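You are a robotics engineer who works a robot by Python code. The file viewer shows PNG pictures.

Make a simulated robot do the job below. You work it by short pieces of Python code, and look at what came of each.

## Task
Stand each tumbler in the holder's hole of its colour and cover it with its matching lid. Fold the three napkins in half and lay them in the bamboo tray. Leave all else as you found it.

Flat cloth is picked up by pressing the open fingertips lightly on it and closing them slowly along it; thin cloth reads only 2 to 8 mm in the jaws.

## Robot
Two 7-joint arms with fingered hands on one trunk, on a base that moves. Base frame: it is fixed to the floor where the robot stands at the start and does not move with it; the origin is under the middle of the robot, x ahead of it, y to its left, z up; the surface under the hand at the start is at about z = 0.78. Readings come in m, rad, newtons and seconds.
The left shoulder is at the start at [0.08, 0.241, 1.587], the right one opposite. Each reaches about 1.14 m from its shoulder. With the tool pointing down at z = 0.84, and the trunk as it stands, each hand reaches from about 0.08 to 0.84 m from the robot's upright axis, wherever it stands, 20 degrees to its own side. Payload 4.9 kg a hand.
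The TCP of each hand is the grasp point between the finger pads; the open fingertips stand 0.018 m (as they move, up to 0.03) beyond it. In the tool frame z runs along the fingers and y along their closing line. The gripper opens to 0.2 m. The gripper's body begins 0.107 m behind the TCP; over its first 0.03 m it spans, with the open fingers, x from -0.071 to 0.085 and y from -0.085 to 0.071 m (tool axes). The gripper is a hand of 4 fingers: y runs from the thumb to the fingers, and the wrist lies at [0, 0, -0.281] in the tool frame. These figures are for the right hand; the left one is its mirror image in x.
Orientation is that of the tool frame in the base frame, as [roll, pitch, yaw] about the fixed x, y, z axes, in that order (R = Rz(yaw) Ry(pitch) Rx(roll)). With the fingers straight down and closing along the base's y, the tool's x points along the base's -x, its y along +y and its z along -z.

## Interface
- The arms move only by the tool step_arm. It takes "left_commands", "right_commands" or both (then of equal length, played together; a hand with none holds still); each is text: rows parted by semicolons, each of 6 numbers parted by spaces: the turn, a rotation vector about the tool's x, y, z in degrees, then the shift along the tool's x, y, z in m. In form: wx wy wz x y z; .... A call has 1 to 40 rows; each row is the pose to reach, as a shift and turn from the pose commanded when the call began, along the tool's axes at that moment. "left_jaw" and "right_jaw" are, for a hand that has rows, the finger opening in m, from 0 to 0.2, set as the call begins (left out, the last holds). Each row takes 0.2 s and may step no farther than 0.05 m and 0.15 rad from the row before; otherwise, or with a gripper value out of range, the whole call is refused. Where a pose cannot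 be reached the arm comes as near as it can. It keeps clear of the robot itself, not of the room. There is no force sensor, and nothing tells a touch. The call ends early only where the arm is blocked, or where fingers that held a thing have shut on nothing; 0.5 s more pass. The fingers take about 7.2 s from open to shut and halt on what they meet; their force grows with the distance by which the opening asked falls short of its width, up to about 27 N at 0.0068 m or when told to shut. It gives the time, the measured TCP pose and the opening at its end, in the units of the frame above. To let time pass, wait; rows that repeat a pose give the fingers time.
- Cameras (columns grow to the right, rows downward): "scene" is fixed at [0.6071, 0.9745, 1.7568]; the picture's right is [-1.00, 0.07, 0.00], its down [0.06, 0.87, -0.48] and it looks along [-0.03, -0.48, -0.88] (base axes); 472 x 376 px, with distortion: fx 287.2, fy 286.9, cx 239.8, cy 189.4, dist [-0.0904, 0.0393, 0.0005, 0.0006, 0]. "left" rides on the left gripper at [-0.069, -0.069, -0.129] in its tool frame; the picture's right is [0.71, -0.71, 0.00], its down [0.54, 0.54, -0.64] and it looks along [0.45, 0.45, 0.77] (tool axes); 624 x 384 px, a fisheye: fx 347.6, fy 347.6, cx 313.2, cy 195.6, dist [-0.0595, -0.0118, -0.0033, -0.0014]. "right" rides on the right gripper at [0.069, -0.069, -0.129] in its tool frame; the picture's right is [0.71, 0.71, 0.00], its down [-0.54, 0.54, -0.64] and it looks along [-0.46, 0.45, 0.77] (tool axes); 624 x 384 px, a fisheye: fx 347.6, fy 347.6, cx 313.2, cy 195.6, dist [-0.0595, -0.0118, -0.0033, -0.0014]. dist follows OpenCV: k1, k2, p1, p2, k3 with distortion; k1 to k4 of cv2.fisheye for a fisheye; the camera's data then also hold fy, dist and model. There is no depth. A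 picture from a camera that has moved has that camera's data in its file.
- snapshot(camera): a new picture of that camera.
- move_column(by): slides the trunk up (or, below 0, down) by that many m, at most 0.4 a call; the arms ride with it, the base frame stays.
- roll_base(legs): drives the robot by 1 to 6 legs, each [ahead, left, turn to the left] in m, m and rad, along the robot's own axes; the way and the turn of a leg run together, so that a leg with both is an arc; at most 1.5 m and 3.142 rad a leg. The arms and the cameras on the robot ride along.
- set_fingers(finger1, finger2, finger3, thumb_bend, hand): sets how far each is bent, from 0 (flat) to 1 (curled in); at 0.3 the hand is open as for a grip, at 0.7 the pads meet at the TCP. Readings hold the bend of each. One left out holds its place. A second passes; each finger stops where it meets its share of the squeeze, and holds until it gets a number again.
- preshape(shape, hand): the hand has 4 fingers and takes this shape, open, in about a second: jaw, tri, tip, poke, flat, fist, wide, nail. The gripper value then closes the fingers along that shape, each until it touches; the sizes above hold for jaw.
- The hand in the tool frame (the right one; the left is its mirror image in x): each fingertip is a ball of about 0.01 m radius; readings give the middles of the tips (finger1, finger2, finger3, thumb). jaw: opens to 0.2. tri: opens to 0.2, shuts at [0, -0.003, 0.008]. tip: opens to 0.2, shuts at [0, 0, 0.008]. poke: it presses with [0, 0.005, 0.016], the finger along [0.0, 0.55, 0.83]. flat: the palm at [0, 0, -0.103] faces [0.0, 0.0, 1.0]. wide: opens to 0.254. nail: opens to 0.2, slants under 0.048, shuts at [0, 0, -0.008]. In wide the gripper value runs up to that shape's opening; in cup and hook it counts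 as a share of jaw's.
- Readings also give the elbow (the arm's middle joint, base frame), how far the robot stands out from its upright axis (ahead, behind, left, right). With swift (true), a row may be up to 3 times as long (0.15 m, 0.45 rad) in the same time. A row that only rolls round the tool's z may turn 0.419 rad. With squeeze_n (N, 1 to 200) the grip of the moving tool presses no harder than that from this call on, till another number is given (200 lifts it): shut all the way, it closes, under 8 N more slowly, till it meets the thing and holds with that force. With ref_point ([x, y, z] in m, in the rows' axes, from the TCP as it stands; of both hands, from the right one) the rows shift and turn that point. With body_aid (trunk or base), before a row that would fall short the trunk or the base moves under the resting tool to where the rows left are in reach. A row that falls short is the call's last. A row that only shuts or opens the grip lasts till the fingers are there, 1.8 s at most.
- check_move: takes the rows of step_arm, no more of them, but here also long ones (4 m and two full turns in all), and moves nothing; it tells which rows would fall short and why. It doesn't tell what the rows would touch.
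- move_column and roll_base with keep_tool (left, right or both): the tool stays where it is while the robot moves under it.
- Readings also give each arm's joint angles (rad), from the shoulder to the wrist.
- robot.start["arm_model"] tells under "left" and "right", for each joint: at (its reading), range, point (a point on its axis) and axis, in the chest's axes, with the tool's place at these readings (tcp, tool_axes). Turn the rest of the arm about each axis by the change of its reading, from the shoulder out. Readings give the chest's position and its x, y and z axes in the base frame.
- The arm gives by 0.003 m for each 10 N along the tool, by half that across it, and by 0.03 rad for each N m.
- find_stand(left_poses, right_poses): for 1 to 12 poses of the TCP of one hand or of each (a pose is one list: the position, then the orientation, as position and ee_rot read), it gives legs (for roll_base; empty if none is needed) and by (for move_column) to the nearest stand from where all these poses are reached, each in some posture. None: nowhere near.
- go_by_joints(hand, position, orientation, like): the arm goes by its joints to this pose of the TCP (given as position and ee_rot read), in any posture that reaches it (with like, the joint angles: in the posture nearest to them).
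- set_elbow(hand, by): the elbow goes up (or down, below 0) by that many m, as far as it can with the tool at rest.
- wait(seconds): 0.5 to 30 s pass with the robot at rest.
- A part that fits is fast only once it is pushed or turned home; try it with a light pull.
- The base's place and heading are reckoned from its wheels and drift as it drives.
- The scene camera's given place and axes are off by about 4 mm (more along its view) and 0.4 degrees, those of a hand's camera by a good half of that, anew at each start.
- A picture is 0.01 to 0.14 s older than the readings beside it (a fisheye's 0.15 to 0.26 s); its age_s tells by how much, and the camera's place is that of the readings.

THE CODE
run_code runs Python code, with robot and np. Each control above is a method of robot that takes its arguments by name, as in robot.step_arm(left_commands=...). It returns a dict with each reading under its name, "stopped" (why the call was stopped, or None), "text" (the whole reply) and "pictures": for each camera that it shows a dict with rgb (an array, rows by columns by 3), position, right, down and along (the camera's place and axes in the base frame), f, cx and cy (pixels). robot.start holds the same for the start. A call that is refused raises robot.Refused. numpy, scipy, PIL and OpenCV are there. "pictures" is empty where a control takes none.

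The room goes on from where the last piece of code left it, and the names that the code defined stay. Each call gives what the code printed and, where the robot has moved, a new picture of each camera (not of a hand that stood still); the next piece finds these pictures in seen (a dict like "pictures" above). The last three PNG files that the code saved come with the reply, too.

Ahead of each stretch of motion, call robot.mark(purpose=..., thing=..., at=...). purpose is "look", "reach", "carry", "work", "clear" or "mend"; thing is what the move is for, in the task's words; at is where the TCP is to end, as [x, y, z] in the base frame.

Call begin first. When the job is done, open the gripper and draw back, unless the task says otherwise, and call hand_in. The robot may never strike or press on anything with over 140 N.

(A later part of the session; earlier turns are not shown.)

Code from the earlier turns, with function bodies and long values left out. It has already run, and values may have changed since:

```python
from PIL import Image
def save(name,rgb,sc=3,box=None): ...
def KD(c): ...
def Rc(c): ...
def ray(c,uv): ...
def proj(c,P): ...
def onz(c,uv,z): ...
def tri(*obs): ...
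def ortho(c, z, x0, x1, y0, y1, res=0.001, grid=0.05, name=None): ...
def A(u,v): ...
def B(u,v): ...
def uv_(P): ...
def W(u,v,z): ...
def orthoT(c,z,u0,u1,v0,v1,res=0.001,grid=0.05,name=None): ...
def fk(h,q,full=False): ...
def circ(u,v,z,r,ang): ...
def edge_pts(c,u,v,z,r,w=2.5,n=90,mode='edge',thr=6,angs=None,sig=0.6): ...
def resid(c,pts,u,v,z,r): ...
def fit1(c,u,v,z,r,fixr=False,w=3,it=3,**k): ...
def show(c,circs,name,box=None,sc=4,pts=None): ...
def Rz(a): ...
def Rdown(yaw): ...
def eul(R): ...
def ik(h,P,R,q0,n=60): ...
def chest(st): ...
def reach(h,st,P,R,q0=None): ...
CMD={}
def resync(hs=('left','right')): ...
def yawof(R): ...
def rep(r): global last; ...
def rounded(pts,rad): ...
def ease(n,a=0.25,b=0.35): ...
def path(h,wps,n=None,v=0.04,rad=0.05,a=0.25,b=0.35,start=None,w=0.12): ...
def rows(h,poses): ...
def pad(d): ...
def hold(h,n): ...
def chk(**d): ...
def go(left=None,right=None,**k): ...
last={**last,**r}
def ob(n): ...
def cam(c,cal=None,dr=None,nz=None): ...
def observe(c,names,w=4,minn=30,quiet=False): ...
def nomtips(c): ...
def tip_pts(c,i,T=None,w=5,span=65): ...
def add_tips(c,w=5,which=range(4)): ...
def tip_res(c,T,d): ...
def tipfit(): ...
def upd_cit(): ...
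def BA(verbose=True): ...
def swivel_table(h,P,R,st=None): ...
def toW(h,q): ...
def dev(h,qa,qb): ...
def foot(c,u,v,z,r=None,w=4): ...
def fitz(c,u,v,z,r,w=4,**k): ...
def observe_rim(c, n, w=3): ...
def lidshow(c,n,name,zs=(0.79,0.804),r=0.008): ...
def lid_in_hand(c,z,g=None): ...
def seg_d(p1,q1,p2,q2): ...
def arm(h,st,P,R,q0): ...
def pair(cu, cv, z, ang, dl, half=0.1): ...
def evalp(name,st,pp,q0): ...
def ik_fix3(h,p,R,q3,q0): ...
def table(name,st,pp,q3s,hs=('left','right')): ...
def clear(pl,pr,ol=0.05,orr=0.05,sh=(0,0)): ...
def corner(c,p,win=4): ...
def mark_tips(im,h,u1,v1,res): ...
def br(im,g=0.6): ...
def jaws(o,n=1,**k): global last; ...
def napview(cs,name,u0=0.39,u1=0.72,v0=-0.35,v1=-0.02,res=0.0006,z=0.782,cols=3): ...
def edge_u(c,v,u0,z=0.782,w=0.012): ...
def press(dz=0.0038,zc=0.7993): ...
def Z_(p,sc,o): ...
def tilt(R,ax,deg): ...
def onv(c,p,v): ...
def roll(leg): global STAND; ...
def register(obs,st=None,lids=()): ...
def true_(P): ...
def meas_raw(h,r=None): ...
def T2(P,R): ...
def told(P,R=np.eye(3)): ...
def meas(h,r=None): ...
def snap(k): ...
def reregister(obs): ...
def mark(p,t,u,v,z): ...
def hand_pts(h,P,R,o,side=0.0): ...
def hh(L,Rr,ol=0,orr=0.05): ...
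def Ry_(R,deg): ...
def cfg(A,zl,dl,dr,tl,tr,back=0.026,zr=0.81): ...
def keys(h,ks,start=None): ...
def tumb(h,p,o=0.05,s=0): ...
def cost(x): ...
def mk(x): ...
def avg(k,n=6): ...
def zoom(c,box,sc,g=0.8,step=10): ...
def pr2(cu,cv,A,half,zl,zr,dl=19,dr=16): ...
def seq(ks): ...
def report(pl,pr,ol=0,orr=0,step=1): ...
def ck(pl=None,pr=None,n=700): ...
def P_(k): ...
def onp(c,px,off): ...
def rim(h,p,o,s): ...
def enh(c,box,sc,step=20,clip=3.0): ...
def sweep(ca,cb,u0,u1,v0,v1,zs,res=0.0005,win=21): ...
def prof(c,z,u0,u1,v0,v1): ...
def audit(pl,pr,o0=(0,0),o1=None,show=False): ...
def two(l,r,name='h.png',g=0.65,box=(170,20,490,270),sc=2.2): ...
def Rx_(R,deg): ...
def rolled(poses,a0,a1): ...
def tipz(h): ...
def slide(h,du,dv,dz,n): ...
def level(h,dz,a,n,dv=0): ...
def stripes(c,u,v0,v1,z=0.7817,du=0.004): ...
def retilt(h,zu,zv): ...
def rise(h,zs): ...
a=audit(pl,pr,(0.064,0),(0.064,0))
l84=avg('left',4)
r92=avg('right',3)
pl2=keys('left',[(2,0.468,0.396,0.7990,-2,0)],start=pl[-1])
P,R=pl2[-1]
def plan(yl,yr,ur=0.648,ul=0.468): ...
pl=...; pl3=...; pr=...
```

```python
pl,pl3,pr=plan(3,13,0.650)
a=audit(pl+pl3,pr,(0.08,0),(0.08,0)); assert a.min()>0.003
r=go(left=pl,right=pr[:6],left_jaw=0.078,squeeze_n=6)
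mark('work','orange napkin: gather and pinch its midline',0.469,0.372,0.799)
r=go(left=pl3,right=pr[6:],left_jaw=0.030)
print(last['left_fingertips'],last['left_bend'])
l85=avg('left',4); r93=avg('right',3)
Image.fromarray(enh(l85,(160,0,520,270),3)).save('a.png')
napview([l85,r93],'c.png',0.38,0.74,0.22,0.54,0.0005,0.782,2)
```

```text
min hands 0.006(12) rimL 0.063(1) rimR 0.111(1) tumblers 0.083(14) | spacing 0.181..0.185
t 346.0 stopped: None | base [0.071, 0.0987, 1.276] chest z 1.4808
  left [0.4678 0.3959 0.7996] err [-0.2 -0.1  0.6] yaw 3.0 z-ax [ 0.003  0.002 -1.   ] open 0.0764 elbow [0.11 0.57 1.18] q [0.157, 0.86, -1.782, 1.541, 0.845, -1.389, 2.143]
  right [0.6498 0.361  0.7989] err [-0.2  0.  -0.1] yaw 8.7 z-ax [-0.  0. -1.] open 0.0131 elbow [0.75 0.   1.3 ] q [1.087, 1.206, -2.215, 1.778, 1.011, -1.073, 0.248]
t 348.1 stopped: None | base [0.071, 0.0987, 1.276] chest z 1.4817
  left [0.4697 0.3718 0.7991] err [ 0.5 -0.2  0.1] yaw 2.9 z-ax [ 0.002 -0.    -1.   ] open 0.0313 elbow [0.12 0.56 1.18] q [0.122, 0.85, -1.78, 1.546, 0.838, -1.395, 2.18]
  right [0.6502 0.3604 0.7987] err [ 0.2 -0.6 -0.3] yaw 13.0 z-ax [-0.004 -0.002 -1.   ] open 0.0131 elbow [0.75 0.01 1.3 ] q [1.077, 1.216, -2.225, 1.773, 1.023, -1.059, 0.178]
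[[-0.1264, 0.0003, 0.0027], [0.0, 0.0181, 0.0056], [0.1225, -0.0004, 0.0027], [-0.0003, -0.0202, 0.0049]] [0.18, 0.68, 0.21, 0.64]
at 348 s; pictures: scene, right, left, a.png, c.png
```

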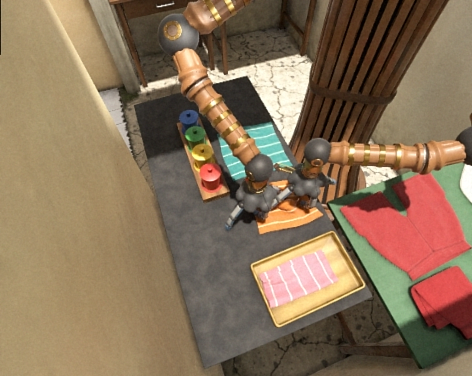

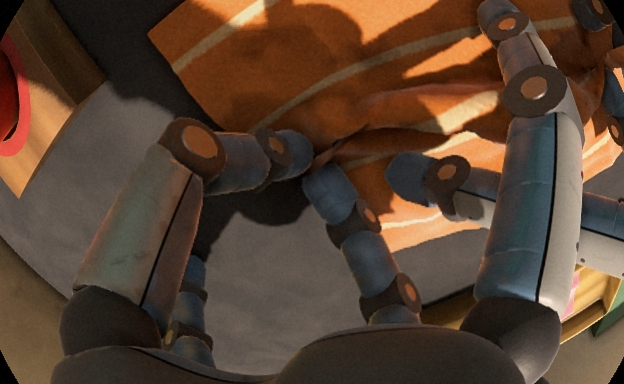

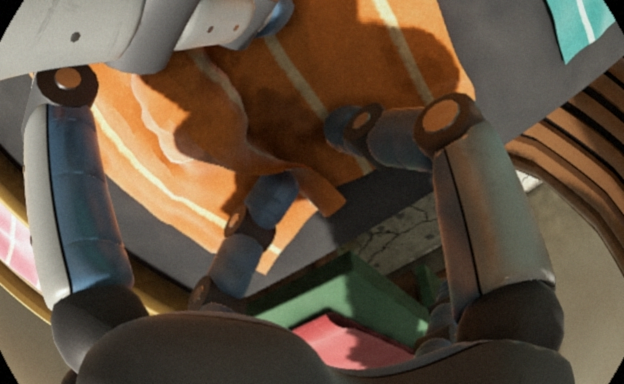

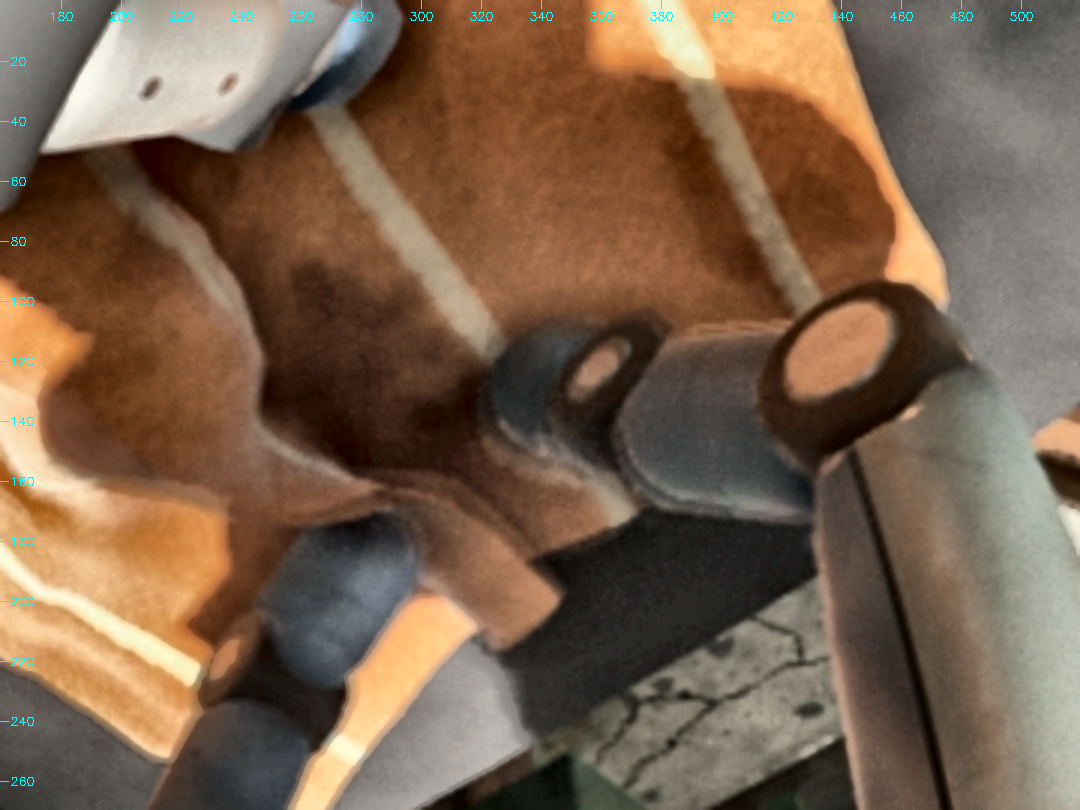

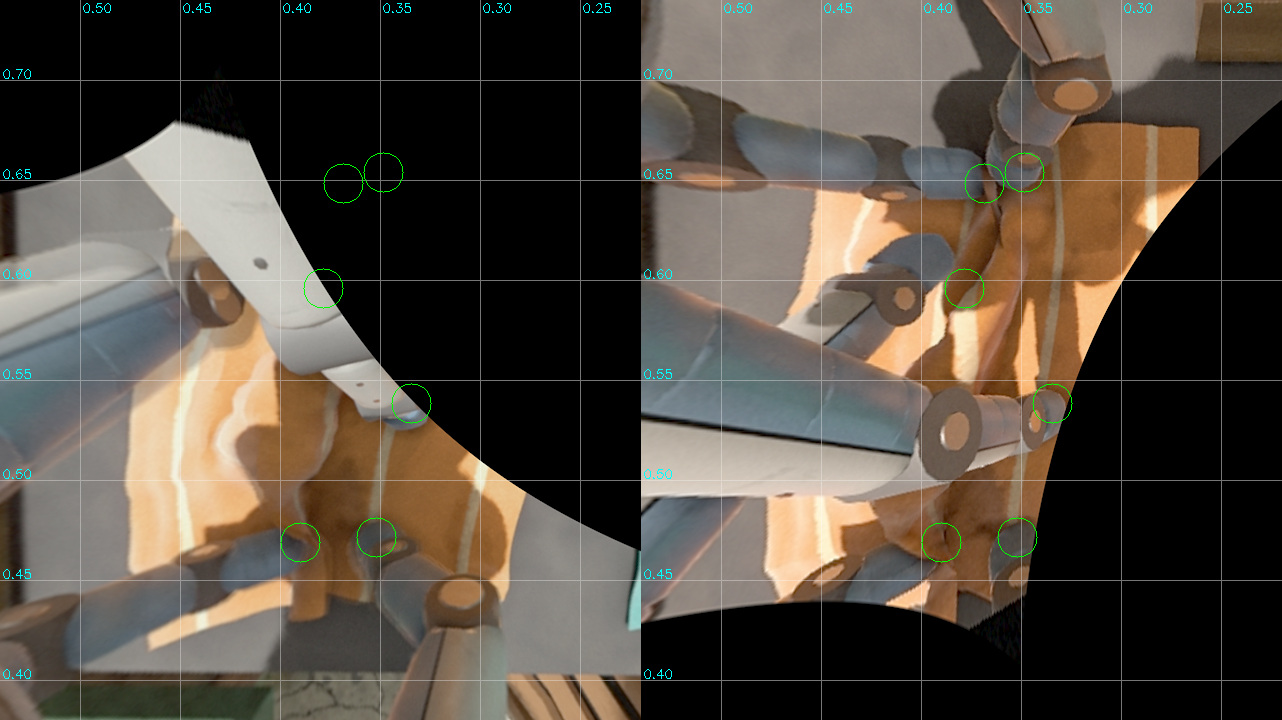

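```python
r=go(left=hold('left',2),left_jaw=0.016,squeeze_n=6)
print(last['left_fingertips'],last['left_bend'])
l86=avg('left',4); r94=snap('right')
Image.fromarray(enh(l86,(210,80,410,240),6)).save('a.png')
```

```text
t 349.7 stopped: None | base [0.071, 0.0987, 1.276] chest z 1.4817
  left [0.4697 0.3719 0.7991] err [ 0.4 -0.1  0.1] yaw 2.9 z-ax [ 0.002 -0.    -1.   ] open 0.0184 elbow [0.12 0.56 1.18] q [0.124, 0.85, -1.78, 1.546, 0.838, -1.395, 2.18]
  right [0.6501 0.3604 0.7987] err [ 0.1 -0.6 -0.3] yaw 12.9 z-ax [-0.003 -0.002 -1.   ] open 0.0131 elbow [0.75 0.01 1.3 ] q [1.077, 1.216, -2.225, 1.773, 1.023, -1.059, 0.178]
[[-0.1291, 0.0001, -0.0008], [-0.0004, 0.0115, 0.0042], [0.1303, 0.0007, -0.0004], [0.0002, -0.0131, 0.0047]] [0.16, 0.71, 0.16, 0.67]
at 350 s; pictures: scene, left, a.png
```

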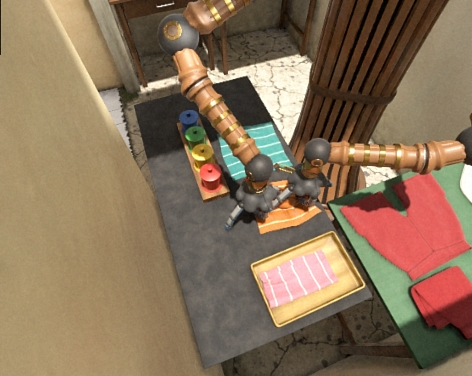

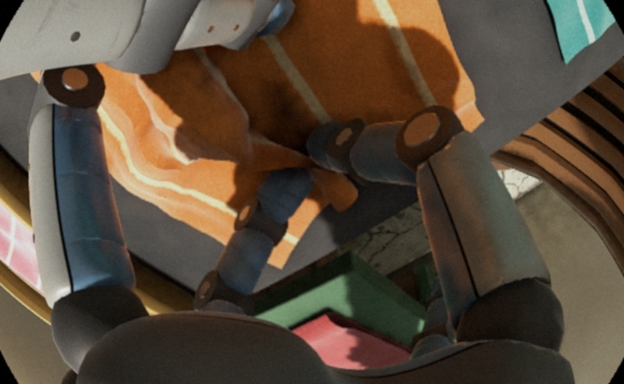

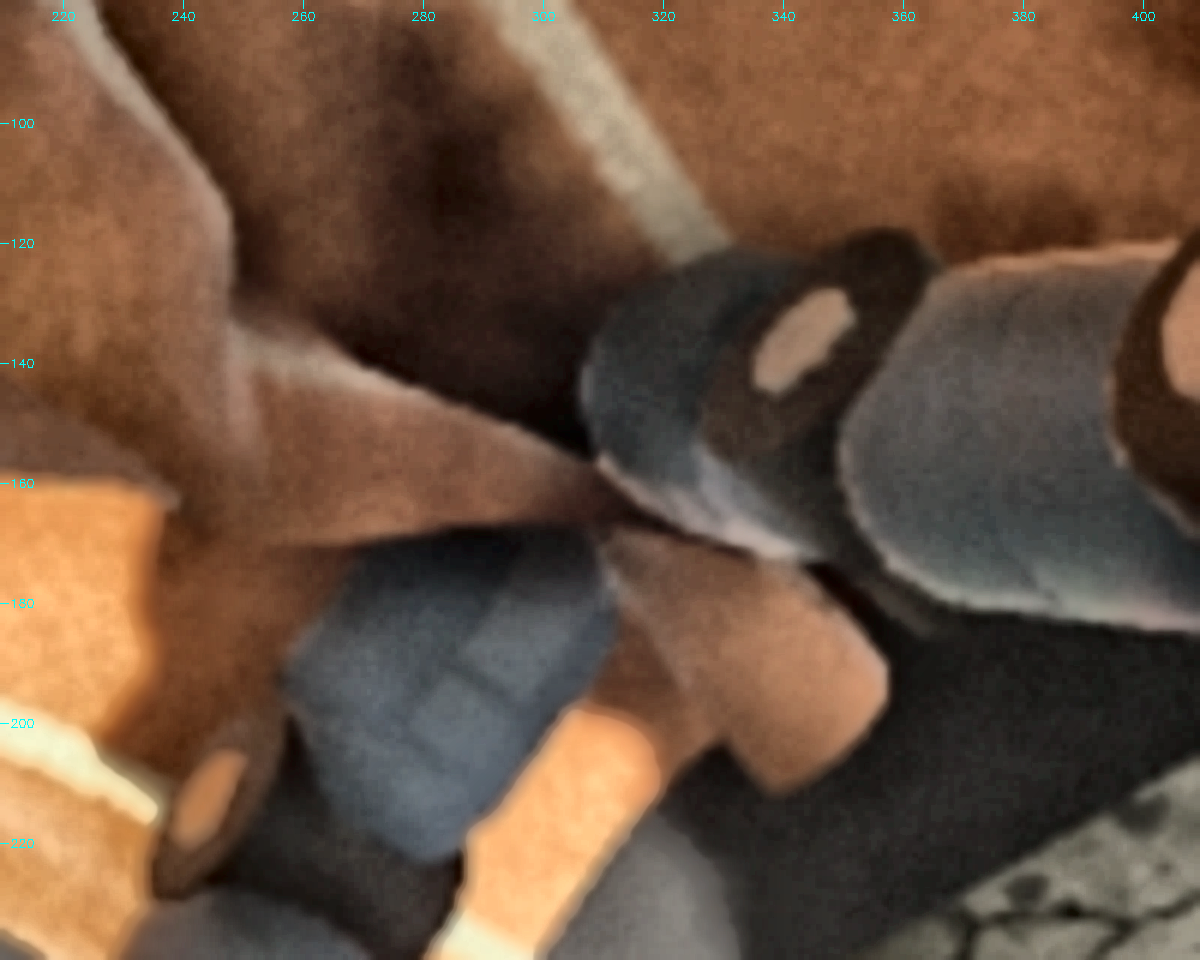

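```python
r=go(left=hold('left',3),left_jaw=0,squeeze_n=6)
print(last['left_fingertips'],last['left_bend'])
mark('carry','orange napkin: lift by its midline',0.56,0.367,0.85)
zs=[0.0005,0.0015,0.003,0.005,0.008,0.013,0.020,0.028,0.036,0.043,0.048]
pl,pr=rise('left',zs),rise('right',zs)
a=audit(pl,pr); assert a.min()>0.002
r=go(left=pl,right=pr)
print(last['left_fingertips'],last['right_fingertips'])
l87=snap('left'); r95=snap('right'); s39=snap('scene')
two(l87,r95,'h.png',box=(170,40,490,290))
Image.fromarray(enh(s39,(215,140,355,250),8)).save('b.png')
```

```text
t 350.8 stopped: None | base [0.071, 0.0987, 1.276] chest z 1.4817
  left [0.4697 0.372  0.7991] err [ 0.4 -0.   0.1] yaw 2.9 z-ax [ 0.002 -0.    -1.   ] open 0.0181 elbow [0.12 0.56 1.18] q [0.124, 0.85, -1.78, 1.546, 0.838, -1.395, 2.18]
  right [0.6501 0.3605 0.7987] err [ 0.1 -0.5 -0.3] yaw 12.9 z-ax [-0.003 -0.002 -1.   ] open 0.0131 elbow [0.75 0.01 1.3 ] q [1.077, 1.216, -2.225, 1.773, 1.023, -1.059, 0.178]
[[-0.117, 0.0005, 0.005], [-0.0009, 0.0106, 0.004], [0.1161, -0.0003, 0.0067], [0.0002, -0.0131, 0.0047]] [0.24, 0.71, 0.26, 0.67]
min hands 0.007(1) rimL 0.101(1) rimR 0.112(1) tumblers 0.083(1) | spacing 0.181..0.181
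t 353.4 stopped: stopped in row 11 (left hand): the held thing left the tool; the commanded pose is now the measured one | base [0.071, 0.0987, 1.276] chest z 1.481
  left [0.4693 0.3721 0.8466] err [ 0.   0.1 -0.4] yaw 2.9 z-ax [ 0.002 -0.    -1.   ] open 0.0 elbow [0.12 0.57 1.19] q [0.143, 0.89, -1.752, 1.648, 0.871, -1.477, 2.213]
  right [0.6505 0.3608 0.8466] err [ 0.5 -0.2 -0.4] yaw 13.0 z-ax [-0.003 -0.002 -1.   ] open 0.0131 elbow [0.76 0.   1.33] q [1.096, 1.285, -2.187, 1.871, 1.066, -1.11, 0.201]
clock: 353.4
left_position: [0.3531, 0.4857, 0.8466]
left_ee_rot: [3.142, 0.002, -2.824]
left_opening: 0.0
left_shape: tip
left_bend: [0.0, 0.7, 0.0, 0.7]
left_fingertips: [[-0.1435, -0.0002, -0.0115], [-0.0002, 0.01, 0.0089], [0.1461, -0.0003, -0.0131], [0.0, -0.0088, 0.008]]
left_joint angles: [0.143, 0.89, -1.752, 1.648, 0.871, -1.477, 2.213]
left_elbow: [-0.048, 0.582, 1.194]
right_position: [0.5309, 0.5226, 0.8466]
right_ee_rot: [-3.14, -0.003, -2.648]
right_opening: 0.0131
right_shape: tip
right_bend: [0.26, 0.71, 0.26, 0.67]
right_fingertips: [[0.1151, -0.0001, 0.0059], [0.0002, 0.0081, 0.0044], [-0.1153, 0.0001, 0.0053], [-0.0008, -0.0124, 0.0055]]
right_joint angles: [1.096, 1.285, -2.187, 1.871, 1.066, -1.11, 0.201]
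right_elbow: [0.731, 0.22, 1.332]
left joints allow a turn about the tool's z of: [5.585, -1.222]
right joints allow a turn about the tool's z of: [3.84, -3.491]
trunk travel left (down, up): [-0.499, 0.341]
robot x, y, heading: [0.071, 0.0987, 1.276]
stands out: [0.63, 0.3, 0.33, 0.68]
chest position: [0.0723, 0.1077, 1.481]
chest axes: [[0.2888, 0.9574, -0.004], [-0.9574, 0.2888, 0.002], [0.0031, 0.0033, 1.0]]
stopped in row 11 (left hand): the held thing left the tool; the commanded pose is now the measured one
[[-0.1435, -0.0002, -0.0115], [-0.0002, 0.01, 0.0089], [0.1461, -0.0003, -0.0131], [0.0, -0.0088, 0.008]] [[0.1151, -0.0001, 0.0059], [0.0002, 0.0081, 0.0044], [-0.1153, 0.0001, 0.0053], [-0.0008, -0.0124, 0.0055]]
at 353 s; pictures: scene, right, left, h.png, b.png
```

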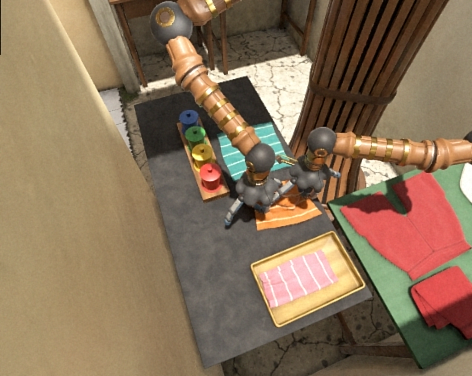

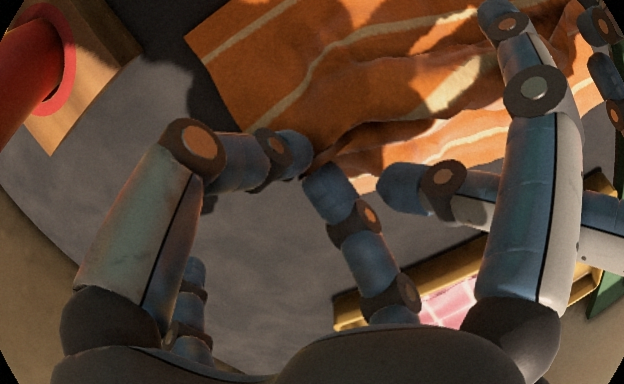

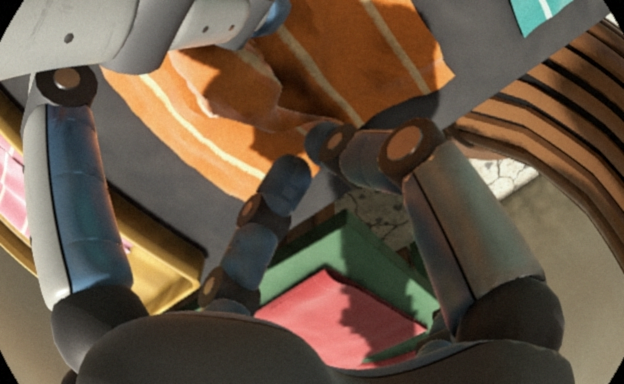

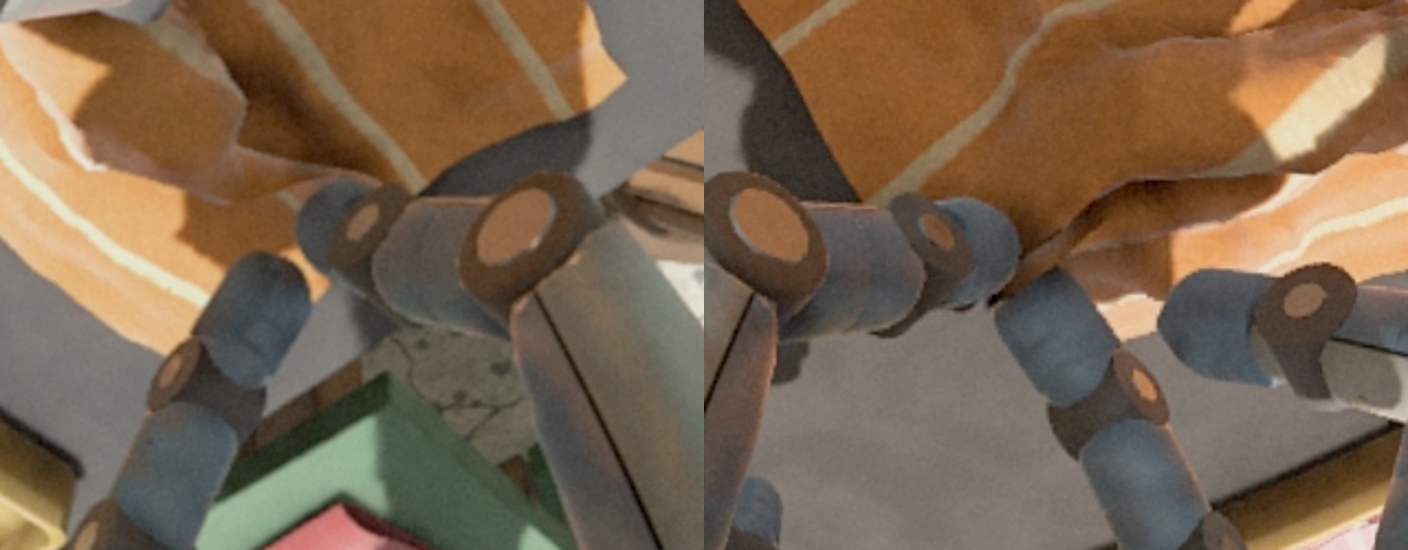

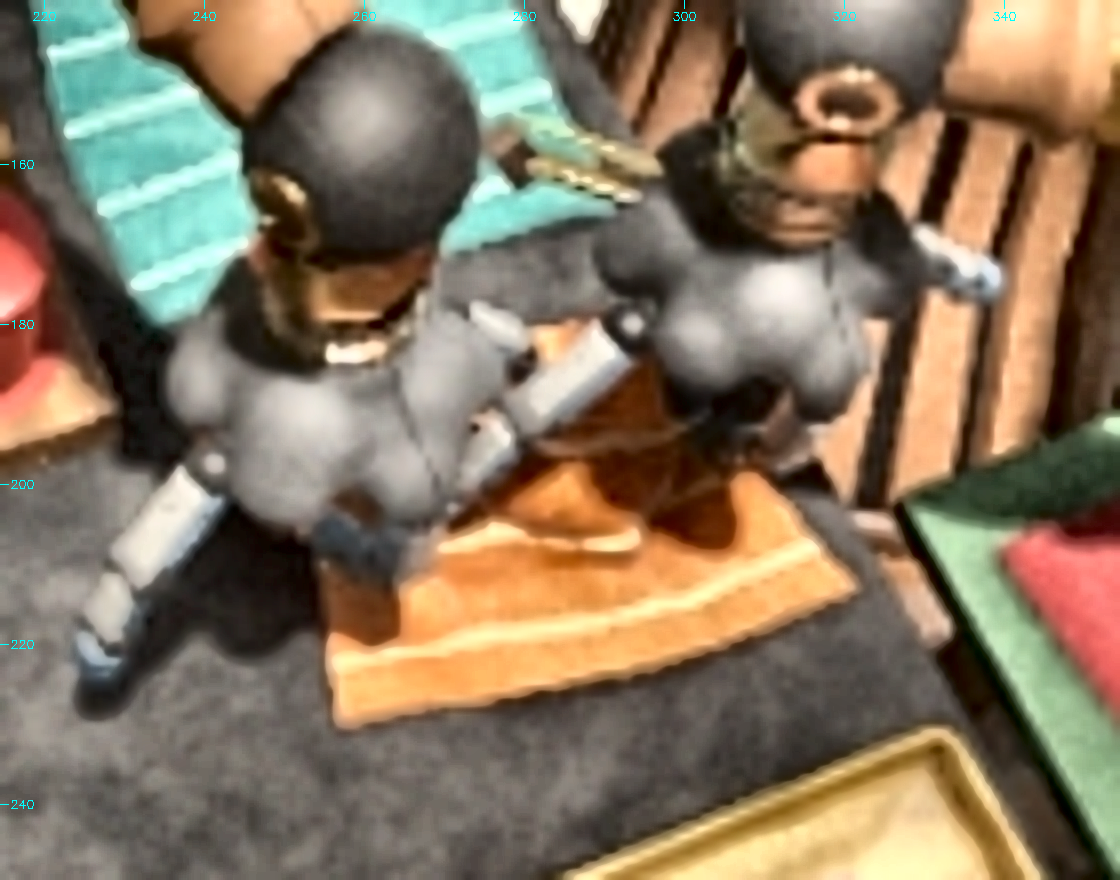

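```python
for h in('left','right'): CMD[h]=meas(h)
l87=avg('left',6); r95=avg('right',4)
Image.fromarray(enh(l87,(140,0,480,240),4)).save('a.png')
napview([l87,r95],'c.png',0.38,0.74,0.22,0.54,0.0005,0.782,2)
```

```text
at 353 s; pictures: a.png, c.png
```

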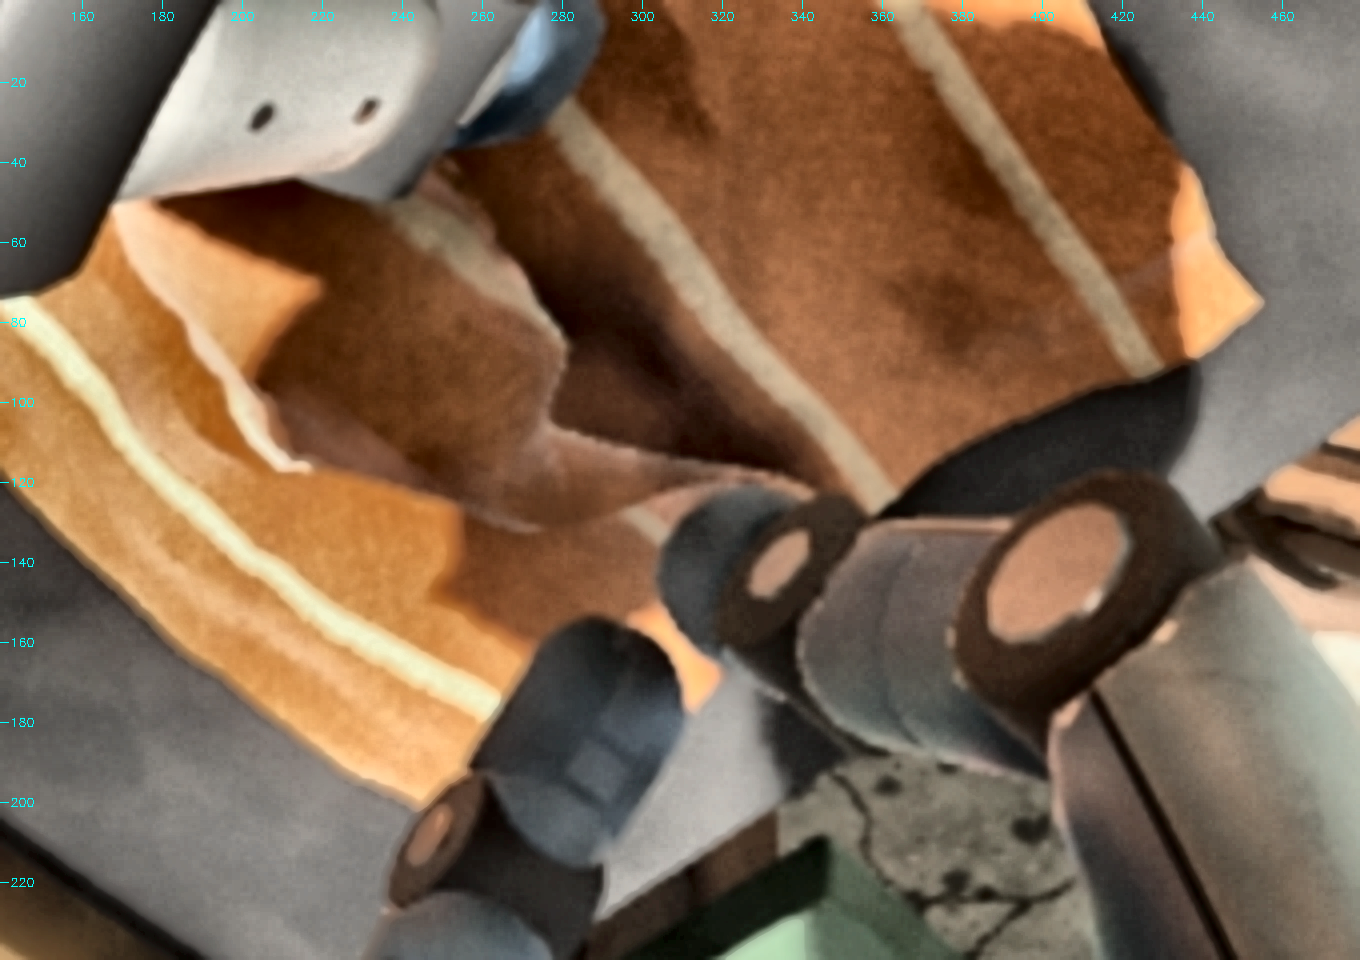

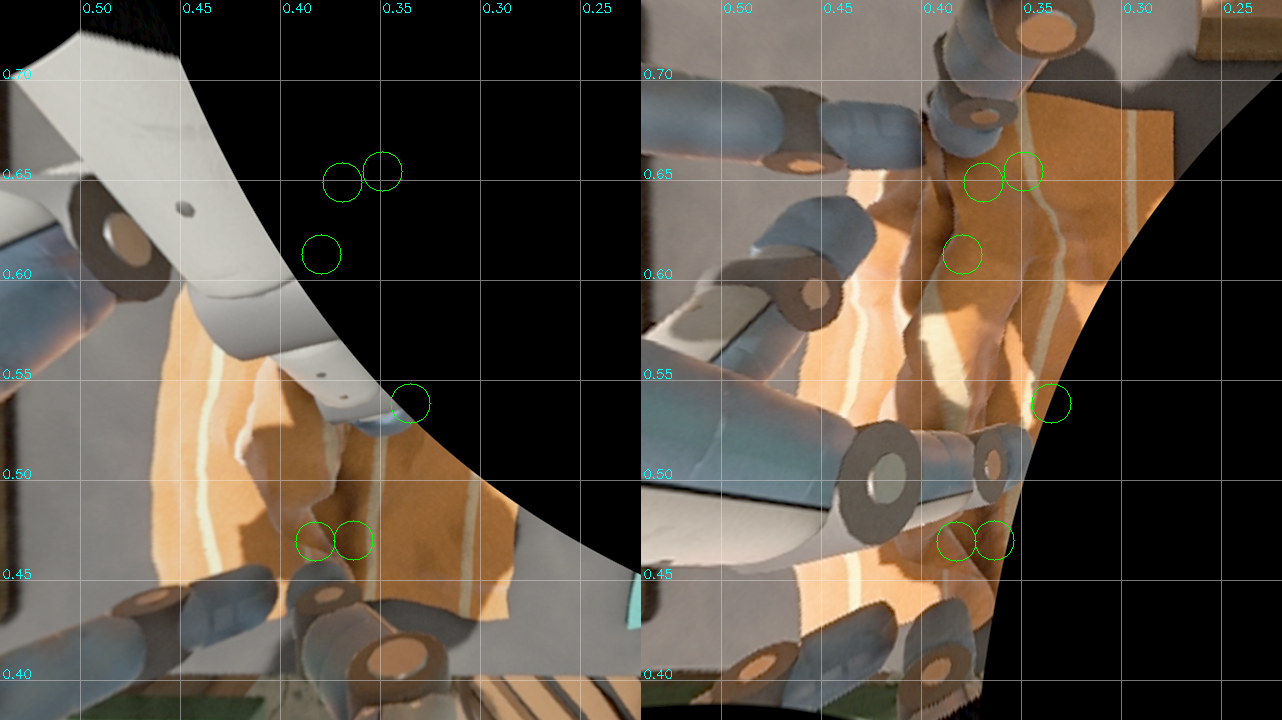

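```python
pl=keys('left',[(4,0.469,0.373,0.822,3,0),(8,0.470,0.373,0.8025,3,0),(10,0.470,0.373,0.7990,3,0)])
a=audit(pl,None,(0,0),(0.042,0),show=True)
pr=keys('right',[(8,0.6505,0.361,0.820,13,0)])
a=audit(pl,pr,(0,0),(0.042,0))
```

```text
[[ 0.007  0.121  0.135  0.083  0.182]
 [ 0.007  0.116  0.135  0.083  0.182]
 [ 0.009  0.11   0.135  0.083  0.183]
 [ 0.005  0.104  0.135  0.083  0.184]
 [ 0.003  0.1    0.135  0.083  0.184]
 [ 0.     0.096  0.135  0.083  0.185]
 [-0.001  0.093  0.135  0.083  0.186]
 [-0.002  0.092  0.135  0.083  0.186]
 [-0.003  0.091  0.135  0.083  0.187]
 [-0.003  0.09   0.135  0.083  0.187]]
min hands -0.003(10) rimL 0.090(10) rimR 0.135(1) tumblers 0.083(1) | spacing 0.182..0.187
min hands 0.007(10) rimL 0.090(10) rimR 0.121(8) tumblers 0.083(1) | spacing 0.182..0.182
at 353 s; pictures: none, as the robot has not moved
```

```python
mark('mend','orange napkin: pinch its near end again',0.470,0.373,0.799)
r=go(left=pl,right=pr,left_jaw=0.042,squeeze_n=6)
l88=snap('left')
r=go(left=hold('left',2),left_jaw=0.018)
print(last['left_fingertips'],last['left_bend'])
l89=avg('left',4)
Image.fromarray(np.hstack([enh(l88,(210,80,410,240),4),enh(l89,(210,80,410,240),4)])).save('a.png')
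napview([l88,l89],'c.png',0.38,0.60,0.25,0.50,0.0004,0.782,2)
```

```text
t 355.7 stopped: None | base [0.071, 0.0987, 1.276] chest z 1.4814
  left [0.4702 0.3725 0.7995] err [ 0.2 -0.5  0.5] yaw 2.9 z-ax [ 0.002 -0.001 -1.   ] open 0.0419 elbow [0.12 0.56 1.18] q [0.124, 0.846, -1.773, 1.546, 0.834, -1.398, 2.175]
  right [0.6504 0.3608 0.8203] err [-0.1 -0.2  0.3] yaw 13.0 z-ax [-0.003 -0.002 -1.   ] open 0.0131 elbow [0.76 0.   1.32] q [1.087, 1.246, -2.206, 1.817, 1.04, -1.086, 0.187]
t 357.6 stopped: None | base [0.071, 0.0987, 1.276] chest z 1.4814
  left [0.4703 0.3727 0.7995] err [ 0.3 -0.3  0.5] yaw 2.9 z-ax [ 0.002 -0.    -1.   ] open 0.0182 elbow [0.12 0.56 1.18] q [0.124, 0.846, -1.775, 1.546, 0.834, -1.398, 2.176]
  right [0.6504 0.3609 0.8203] err [-0.1 -0.1  0.3] yaw 13.0 z-ax [-0.003 -0.002 -1.   ] open 0.0131 elbow [0.76 0.   1.32] q [1.087, 1.246, -2.206, 1.817, 1.04, -1.086, 0.187]
[[-0.1283, 0.0003, -0.0015], [0.0003, 0.0118, 0.0046], [0.1289, 0.0008, 0.0], [0.0006, -0.0152, 0.0065]] [0.17, 0.7, 0.15, 0.66]
at 358 s; pictures: scene, right, left, a.png, c.png
```

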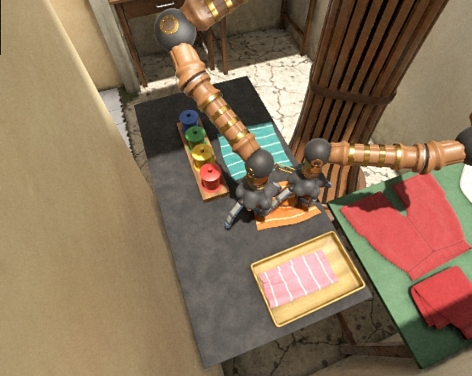

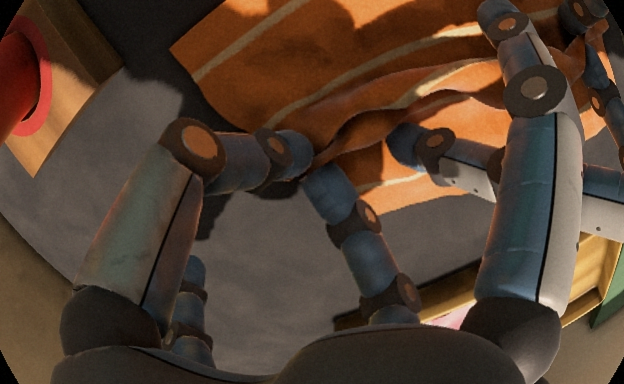

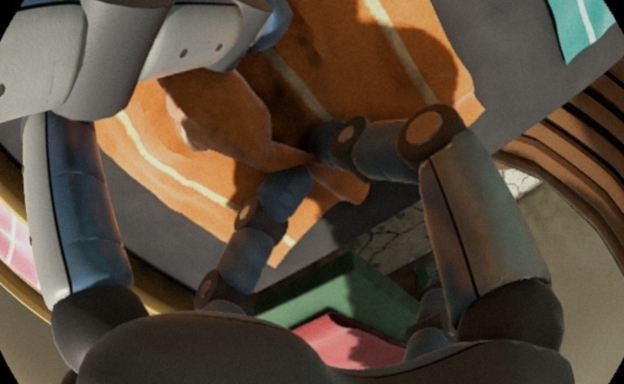

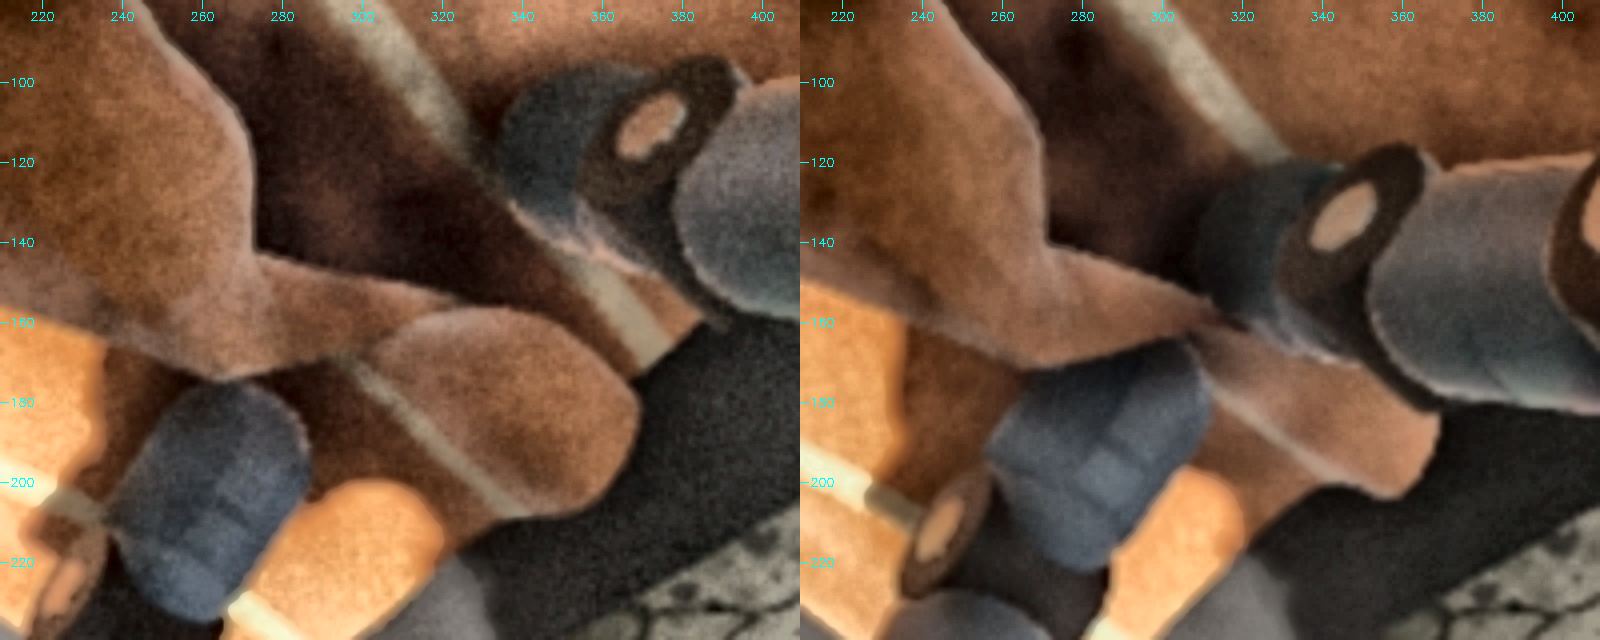

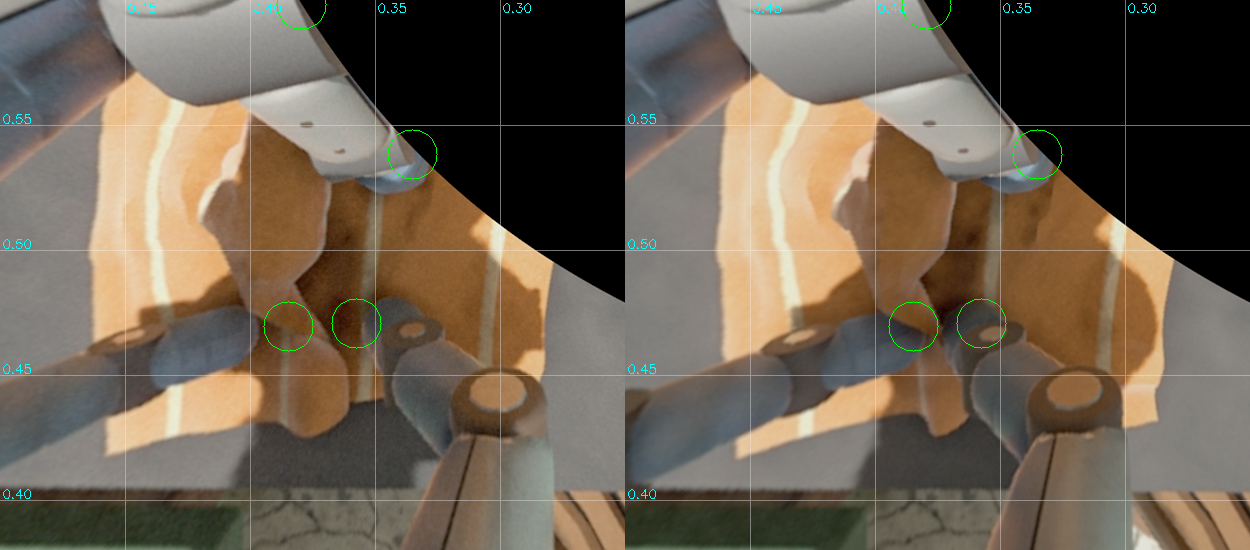

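```python
r=go(left=hold('left',3),left_jaw=0,squeeze_n=6)
print(last['left_fingertips'],last['left_bend'])
r=rep(robot.wait(seconds=1.5))
print(last['left_fingertips'],last['left_bend'])
l90=avg('left',4)
Image.fromarray(enh(l90,(210,80,410,240),6)).save('a.png')
```

```text
t 358.8 stopped: None | base [0.071, 0.0987, 1.276] chest z 1.4814
  left [0.4703 0.3727 0.7995] err [ 0.3 -0.3  0.5] yaw 2.9 z-ax [ 0.002 -0.    -1.   ] open 0.0169 elbow [0.12 0.56 1.18] q [0.124, 0.846, -1.775, 1.546, 0.834, -1.398, 2.175]
  right [0.6504 0.3609 0.8203] err [-0.1 -0.1  0.3] yaw 13.0 z-ax [-0.003 -0.002 -1.   ] open 0.0131 elbow [0.76 0.   1.32] q [1.087, 1.246, -2.206, 1.817, 1.04, -1.086, 0.187]
[[-0.1162, 0.0005, 0.0061], [0.0006, 0.0107, 0.0043], [0.1284, -0.0001, 0.0007], [0.0002, -0.0136, 0.0064]] [0.26, 0.71, 0.16, 0.67]
t 360.4 stopped: None | base [0.071, 0.0987, 1.276] chest z 1.4814
  left [0.4704 0.3726 0.7995] err [ 0.4 -0.4  0.5] yaw 2.9 z-ax [ 0.002 -0.    -1.   ] open 0.0165 elbow [0.12 0.56 1.18] q [0.124, 0.846, -1.775, 1.546, 0.834, -1.398, 2.176]
  right [0.6504 0.3609 0.8203] err [-0.1 -0.1  0.3] yaw 13.0 z-ax [-0.003 -0.002 -1.   ] open 0.0131 elbow [0.76 0.   1.32] q [1.087, 1.246, -2.206, 1.817, 1.04, -1.086, 0.187]
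[[-0.1162, 0.0005, 0.0061], [0.0008, 0.0102, 0.0039], [0.1284, -0.0001, 0.0007], [0.0, -0.0134, 0.0044]] [0.26, 0.71, 0.16, 0.67]
at 360 s; pictures: scene, a.png
```

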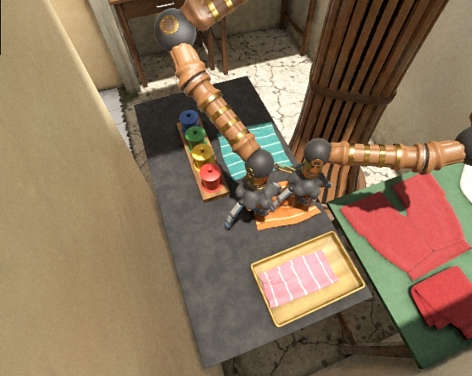

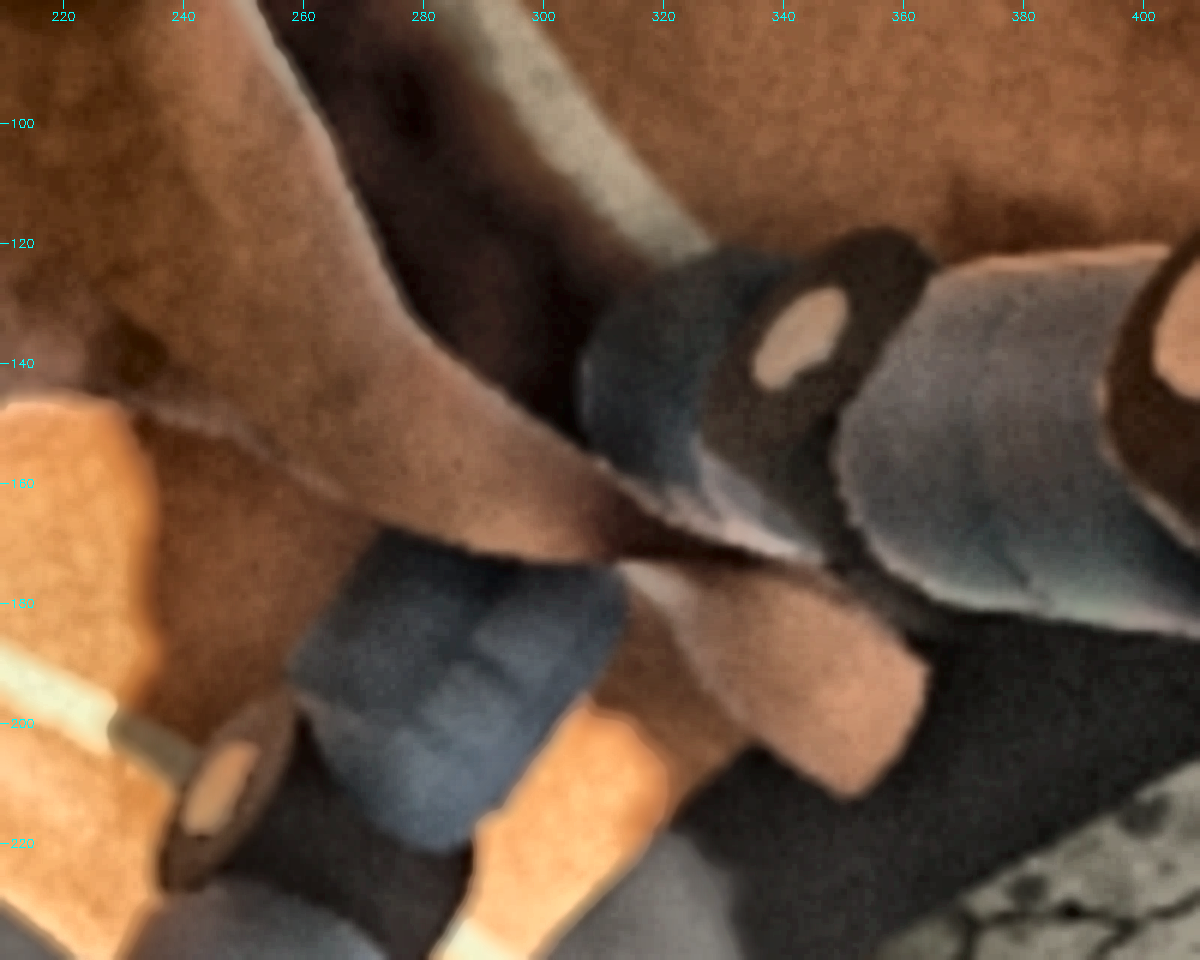

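```python
r=go(left=hold('left',4),left_jaw=0,squeeze_n=10)
print(last['left_fingertips'],last['left_bend'])
l91=avg('left',4)
Image.fromarray(enh(l91,(210,80,410,240),6)).save('a.png')
```

```text
t 361.3 stopped: None | base [0.071, 0.0987, 1.276] chest z 1.4814
  left [0.4703 0.3725 0.7995] err [ 0.3 -0.5  0.5] yaw 2.9 z-ax [ 0.002 -0.    -1.   ] open 0.0157 elbow [0.12 0.56 1.18] q [0.124, 0.846, -1.775, 1.546, 0.834, -1.398, 2.175]
  right [0.6504 0.3609 0.8203] err [-0.1 -0.1  0.3] yaw 13.0 z-ax [-0.003 -0.002 -1.   ] open 0.0131 elbow [0.76 0.   1.32] q [1.087, 1.246, -2.206, 1.817, 1.04, -1.086, 0.187]
[[-0.1142, -0.0004, 0.0059], [0.0, 0.008, 0.0026], [0.1284, -0.0001, 0.0007], [-0.0009, -0.0106, 0.0053]] [0.26, 0.72, 0.16, 0.67]
at 361 s; pictures: scene, a.png
```

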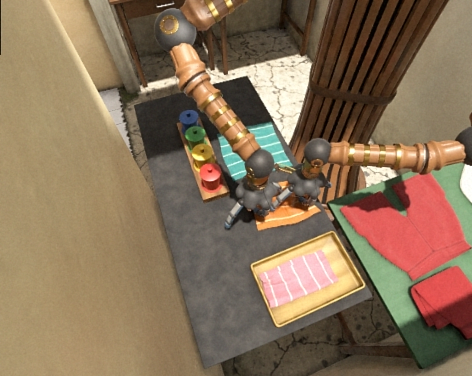

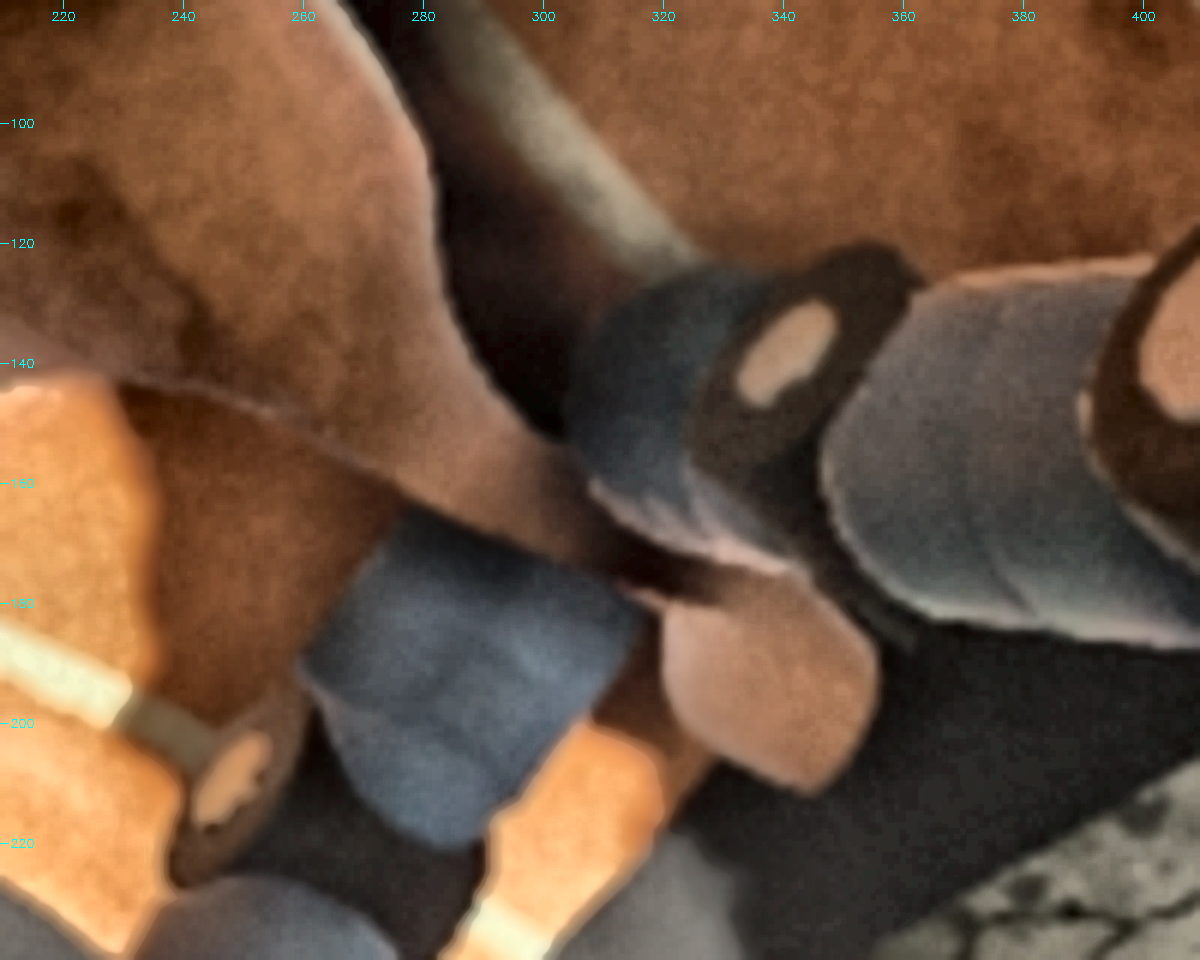

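```python
mark('carry','orange napkin: lift by its midline',0.56,0.367,0.86)
zs=np.array([0.001,0.0025,0.005,0.009,0.015,0.023,0.032,0.042,0.051,0.058])
pl=rise('left',zs); pr=rise('right',np.maximum(0,zs-0.021))
a=audit(pl,pr); assert a.min()>0.002
r=go(left=pl,right=pr)
print(last['left_fingertips'],last['right_fingertips'])
l92=snap('left'); r96=snap('right'); s40=snap('scene')
two(l92,r96,'h.png',box=(170,40,490,290))
Image.fromarray(enh(s40,(215,140,355,250),8)).save('b.png')
```

```text
min hands 0.006(5) rimL 0.100(1) rimR 0.121(1) tumblers 0.083(1) | spacing 0.181..0.182
t 363.8 stopped: None | base [0.071, 0.0987, 1.276] chest z 1.4808
  left [0.4703 0.373  0.8574] err [ 0.3 -0.   0.4] yaw 2.9 z-ax [ 0.002 -0.001 -1.   ] open 0.0157 elbow [0.12 0.57 1.2 ] q [0.147, 0.895, -1.738, 1.665, 0.876, -1.496, 2.215]
  right [0.6509 0.3608 0.857 ] err [ 0.4 -0.2  0. ] yaw 12.9 z-ax [-0.003 -0.002 -1.   ] open 0.0131 elbow [ 0.76 -0.    1.34] q [1.105, 1.293, -2.171, 1.89, 1.073, -1.127, 0.201]
[[-0.1142, -0.0004, 0.0059], [0.0, 0.008, 0.0026], [0.1284, -0.0001, 0.0007], [-0.0009, -0.0106, 0.0053]] [[0.1151, -0.0001, 0.0059], [0.0002, 0.0081, 0.0044], [-0.1153, 0.0001, 0.0053], [-0.0008, -0.0124, 0.0055]]
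at 364 s; pictures: scene, right, left, h.png, b.png
```

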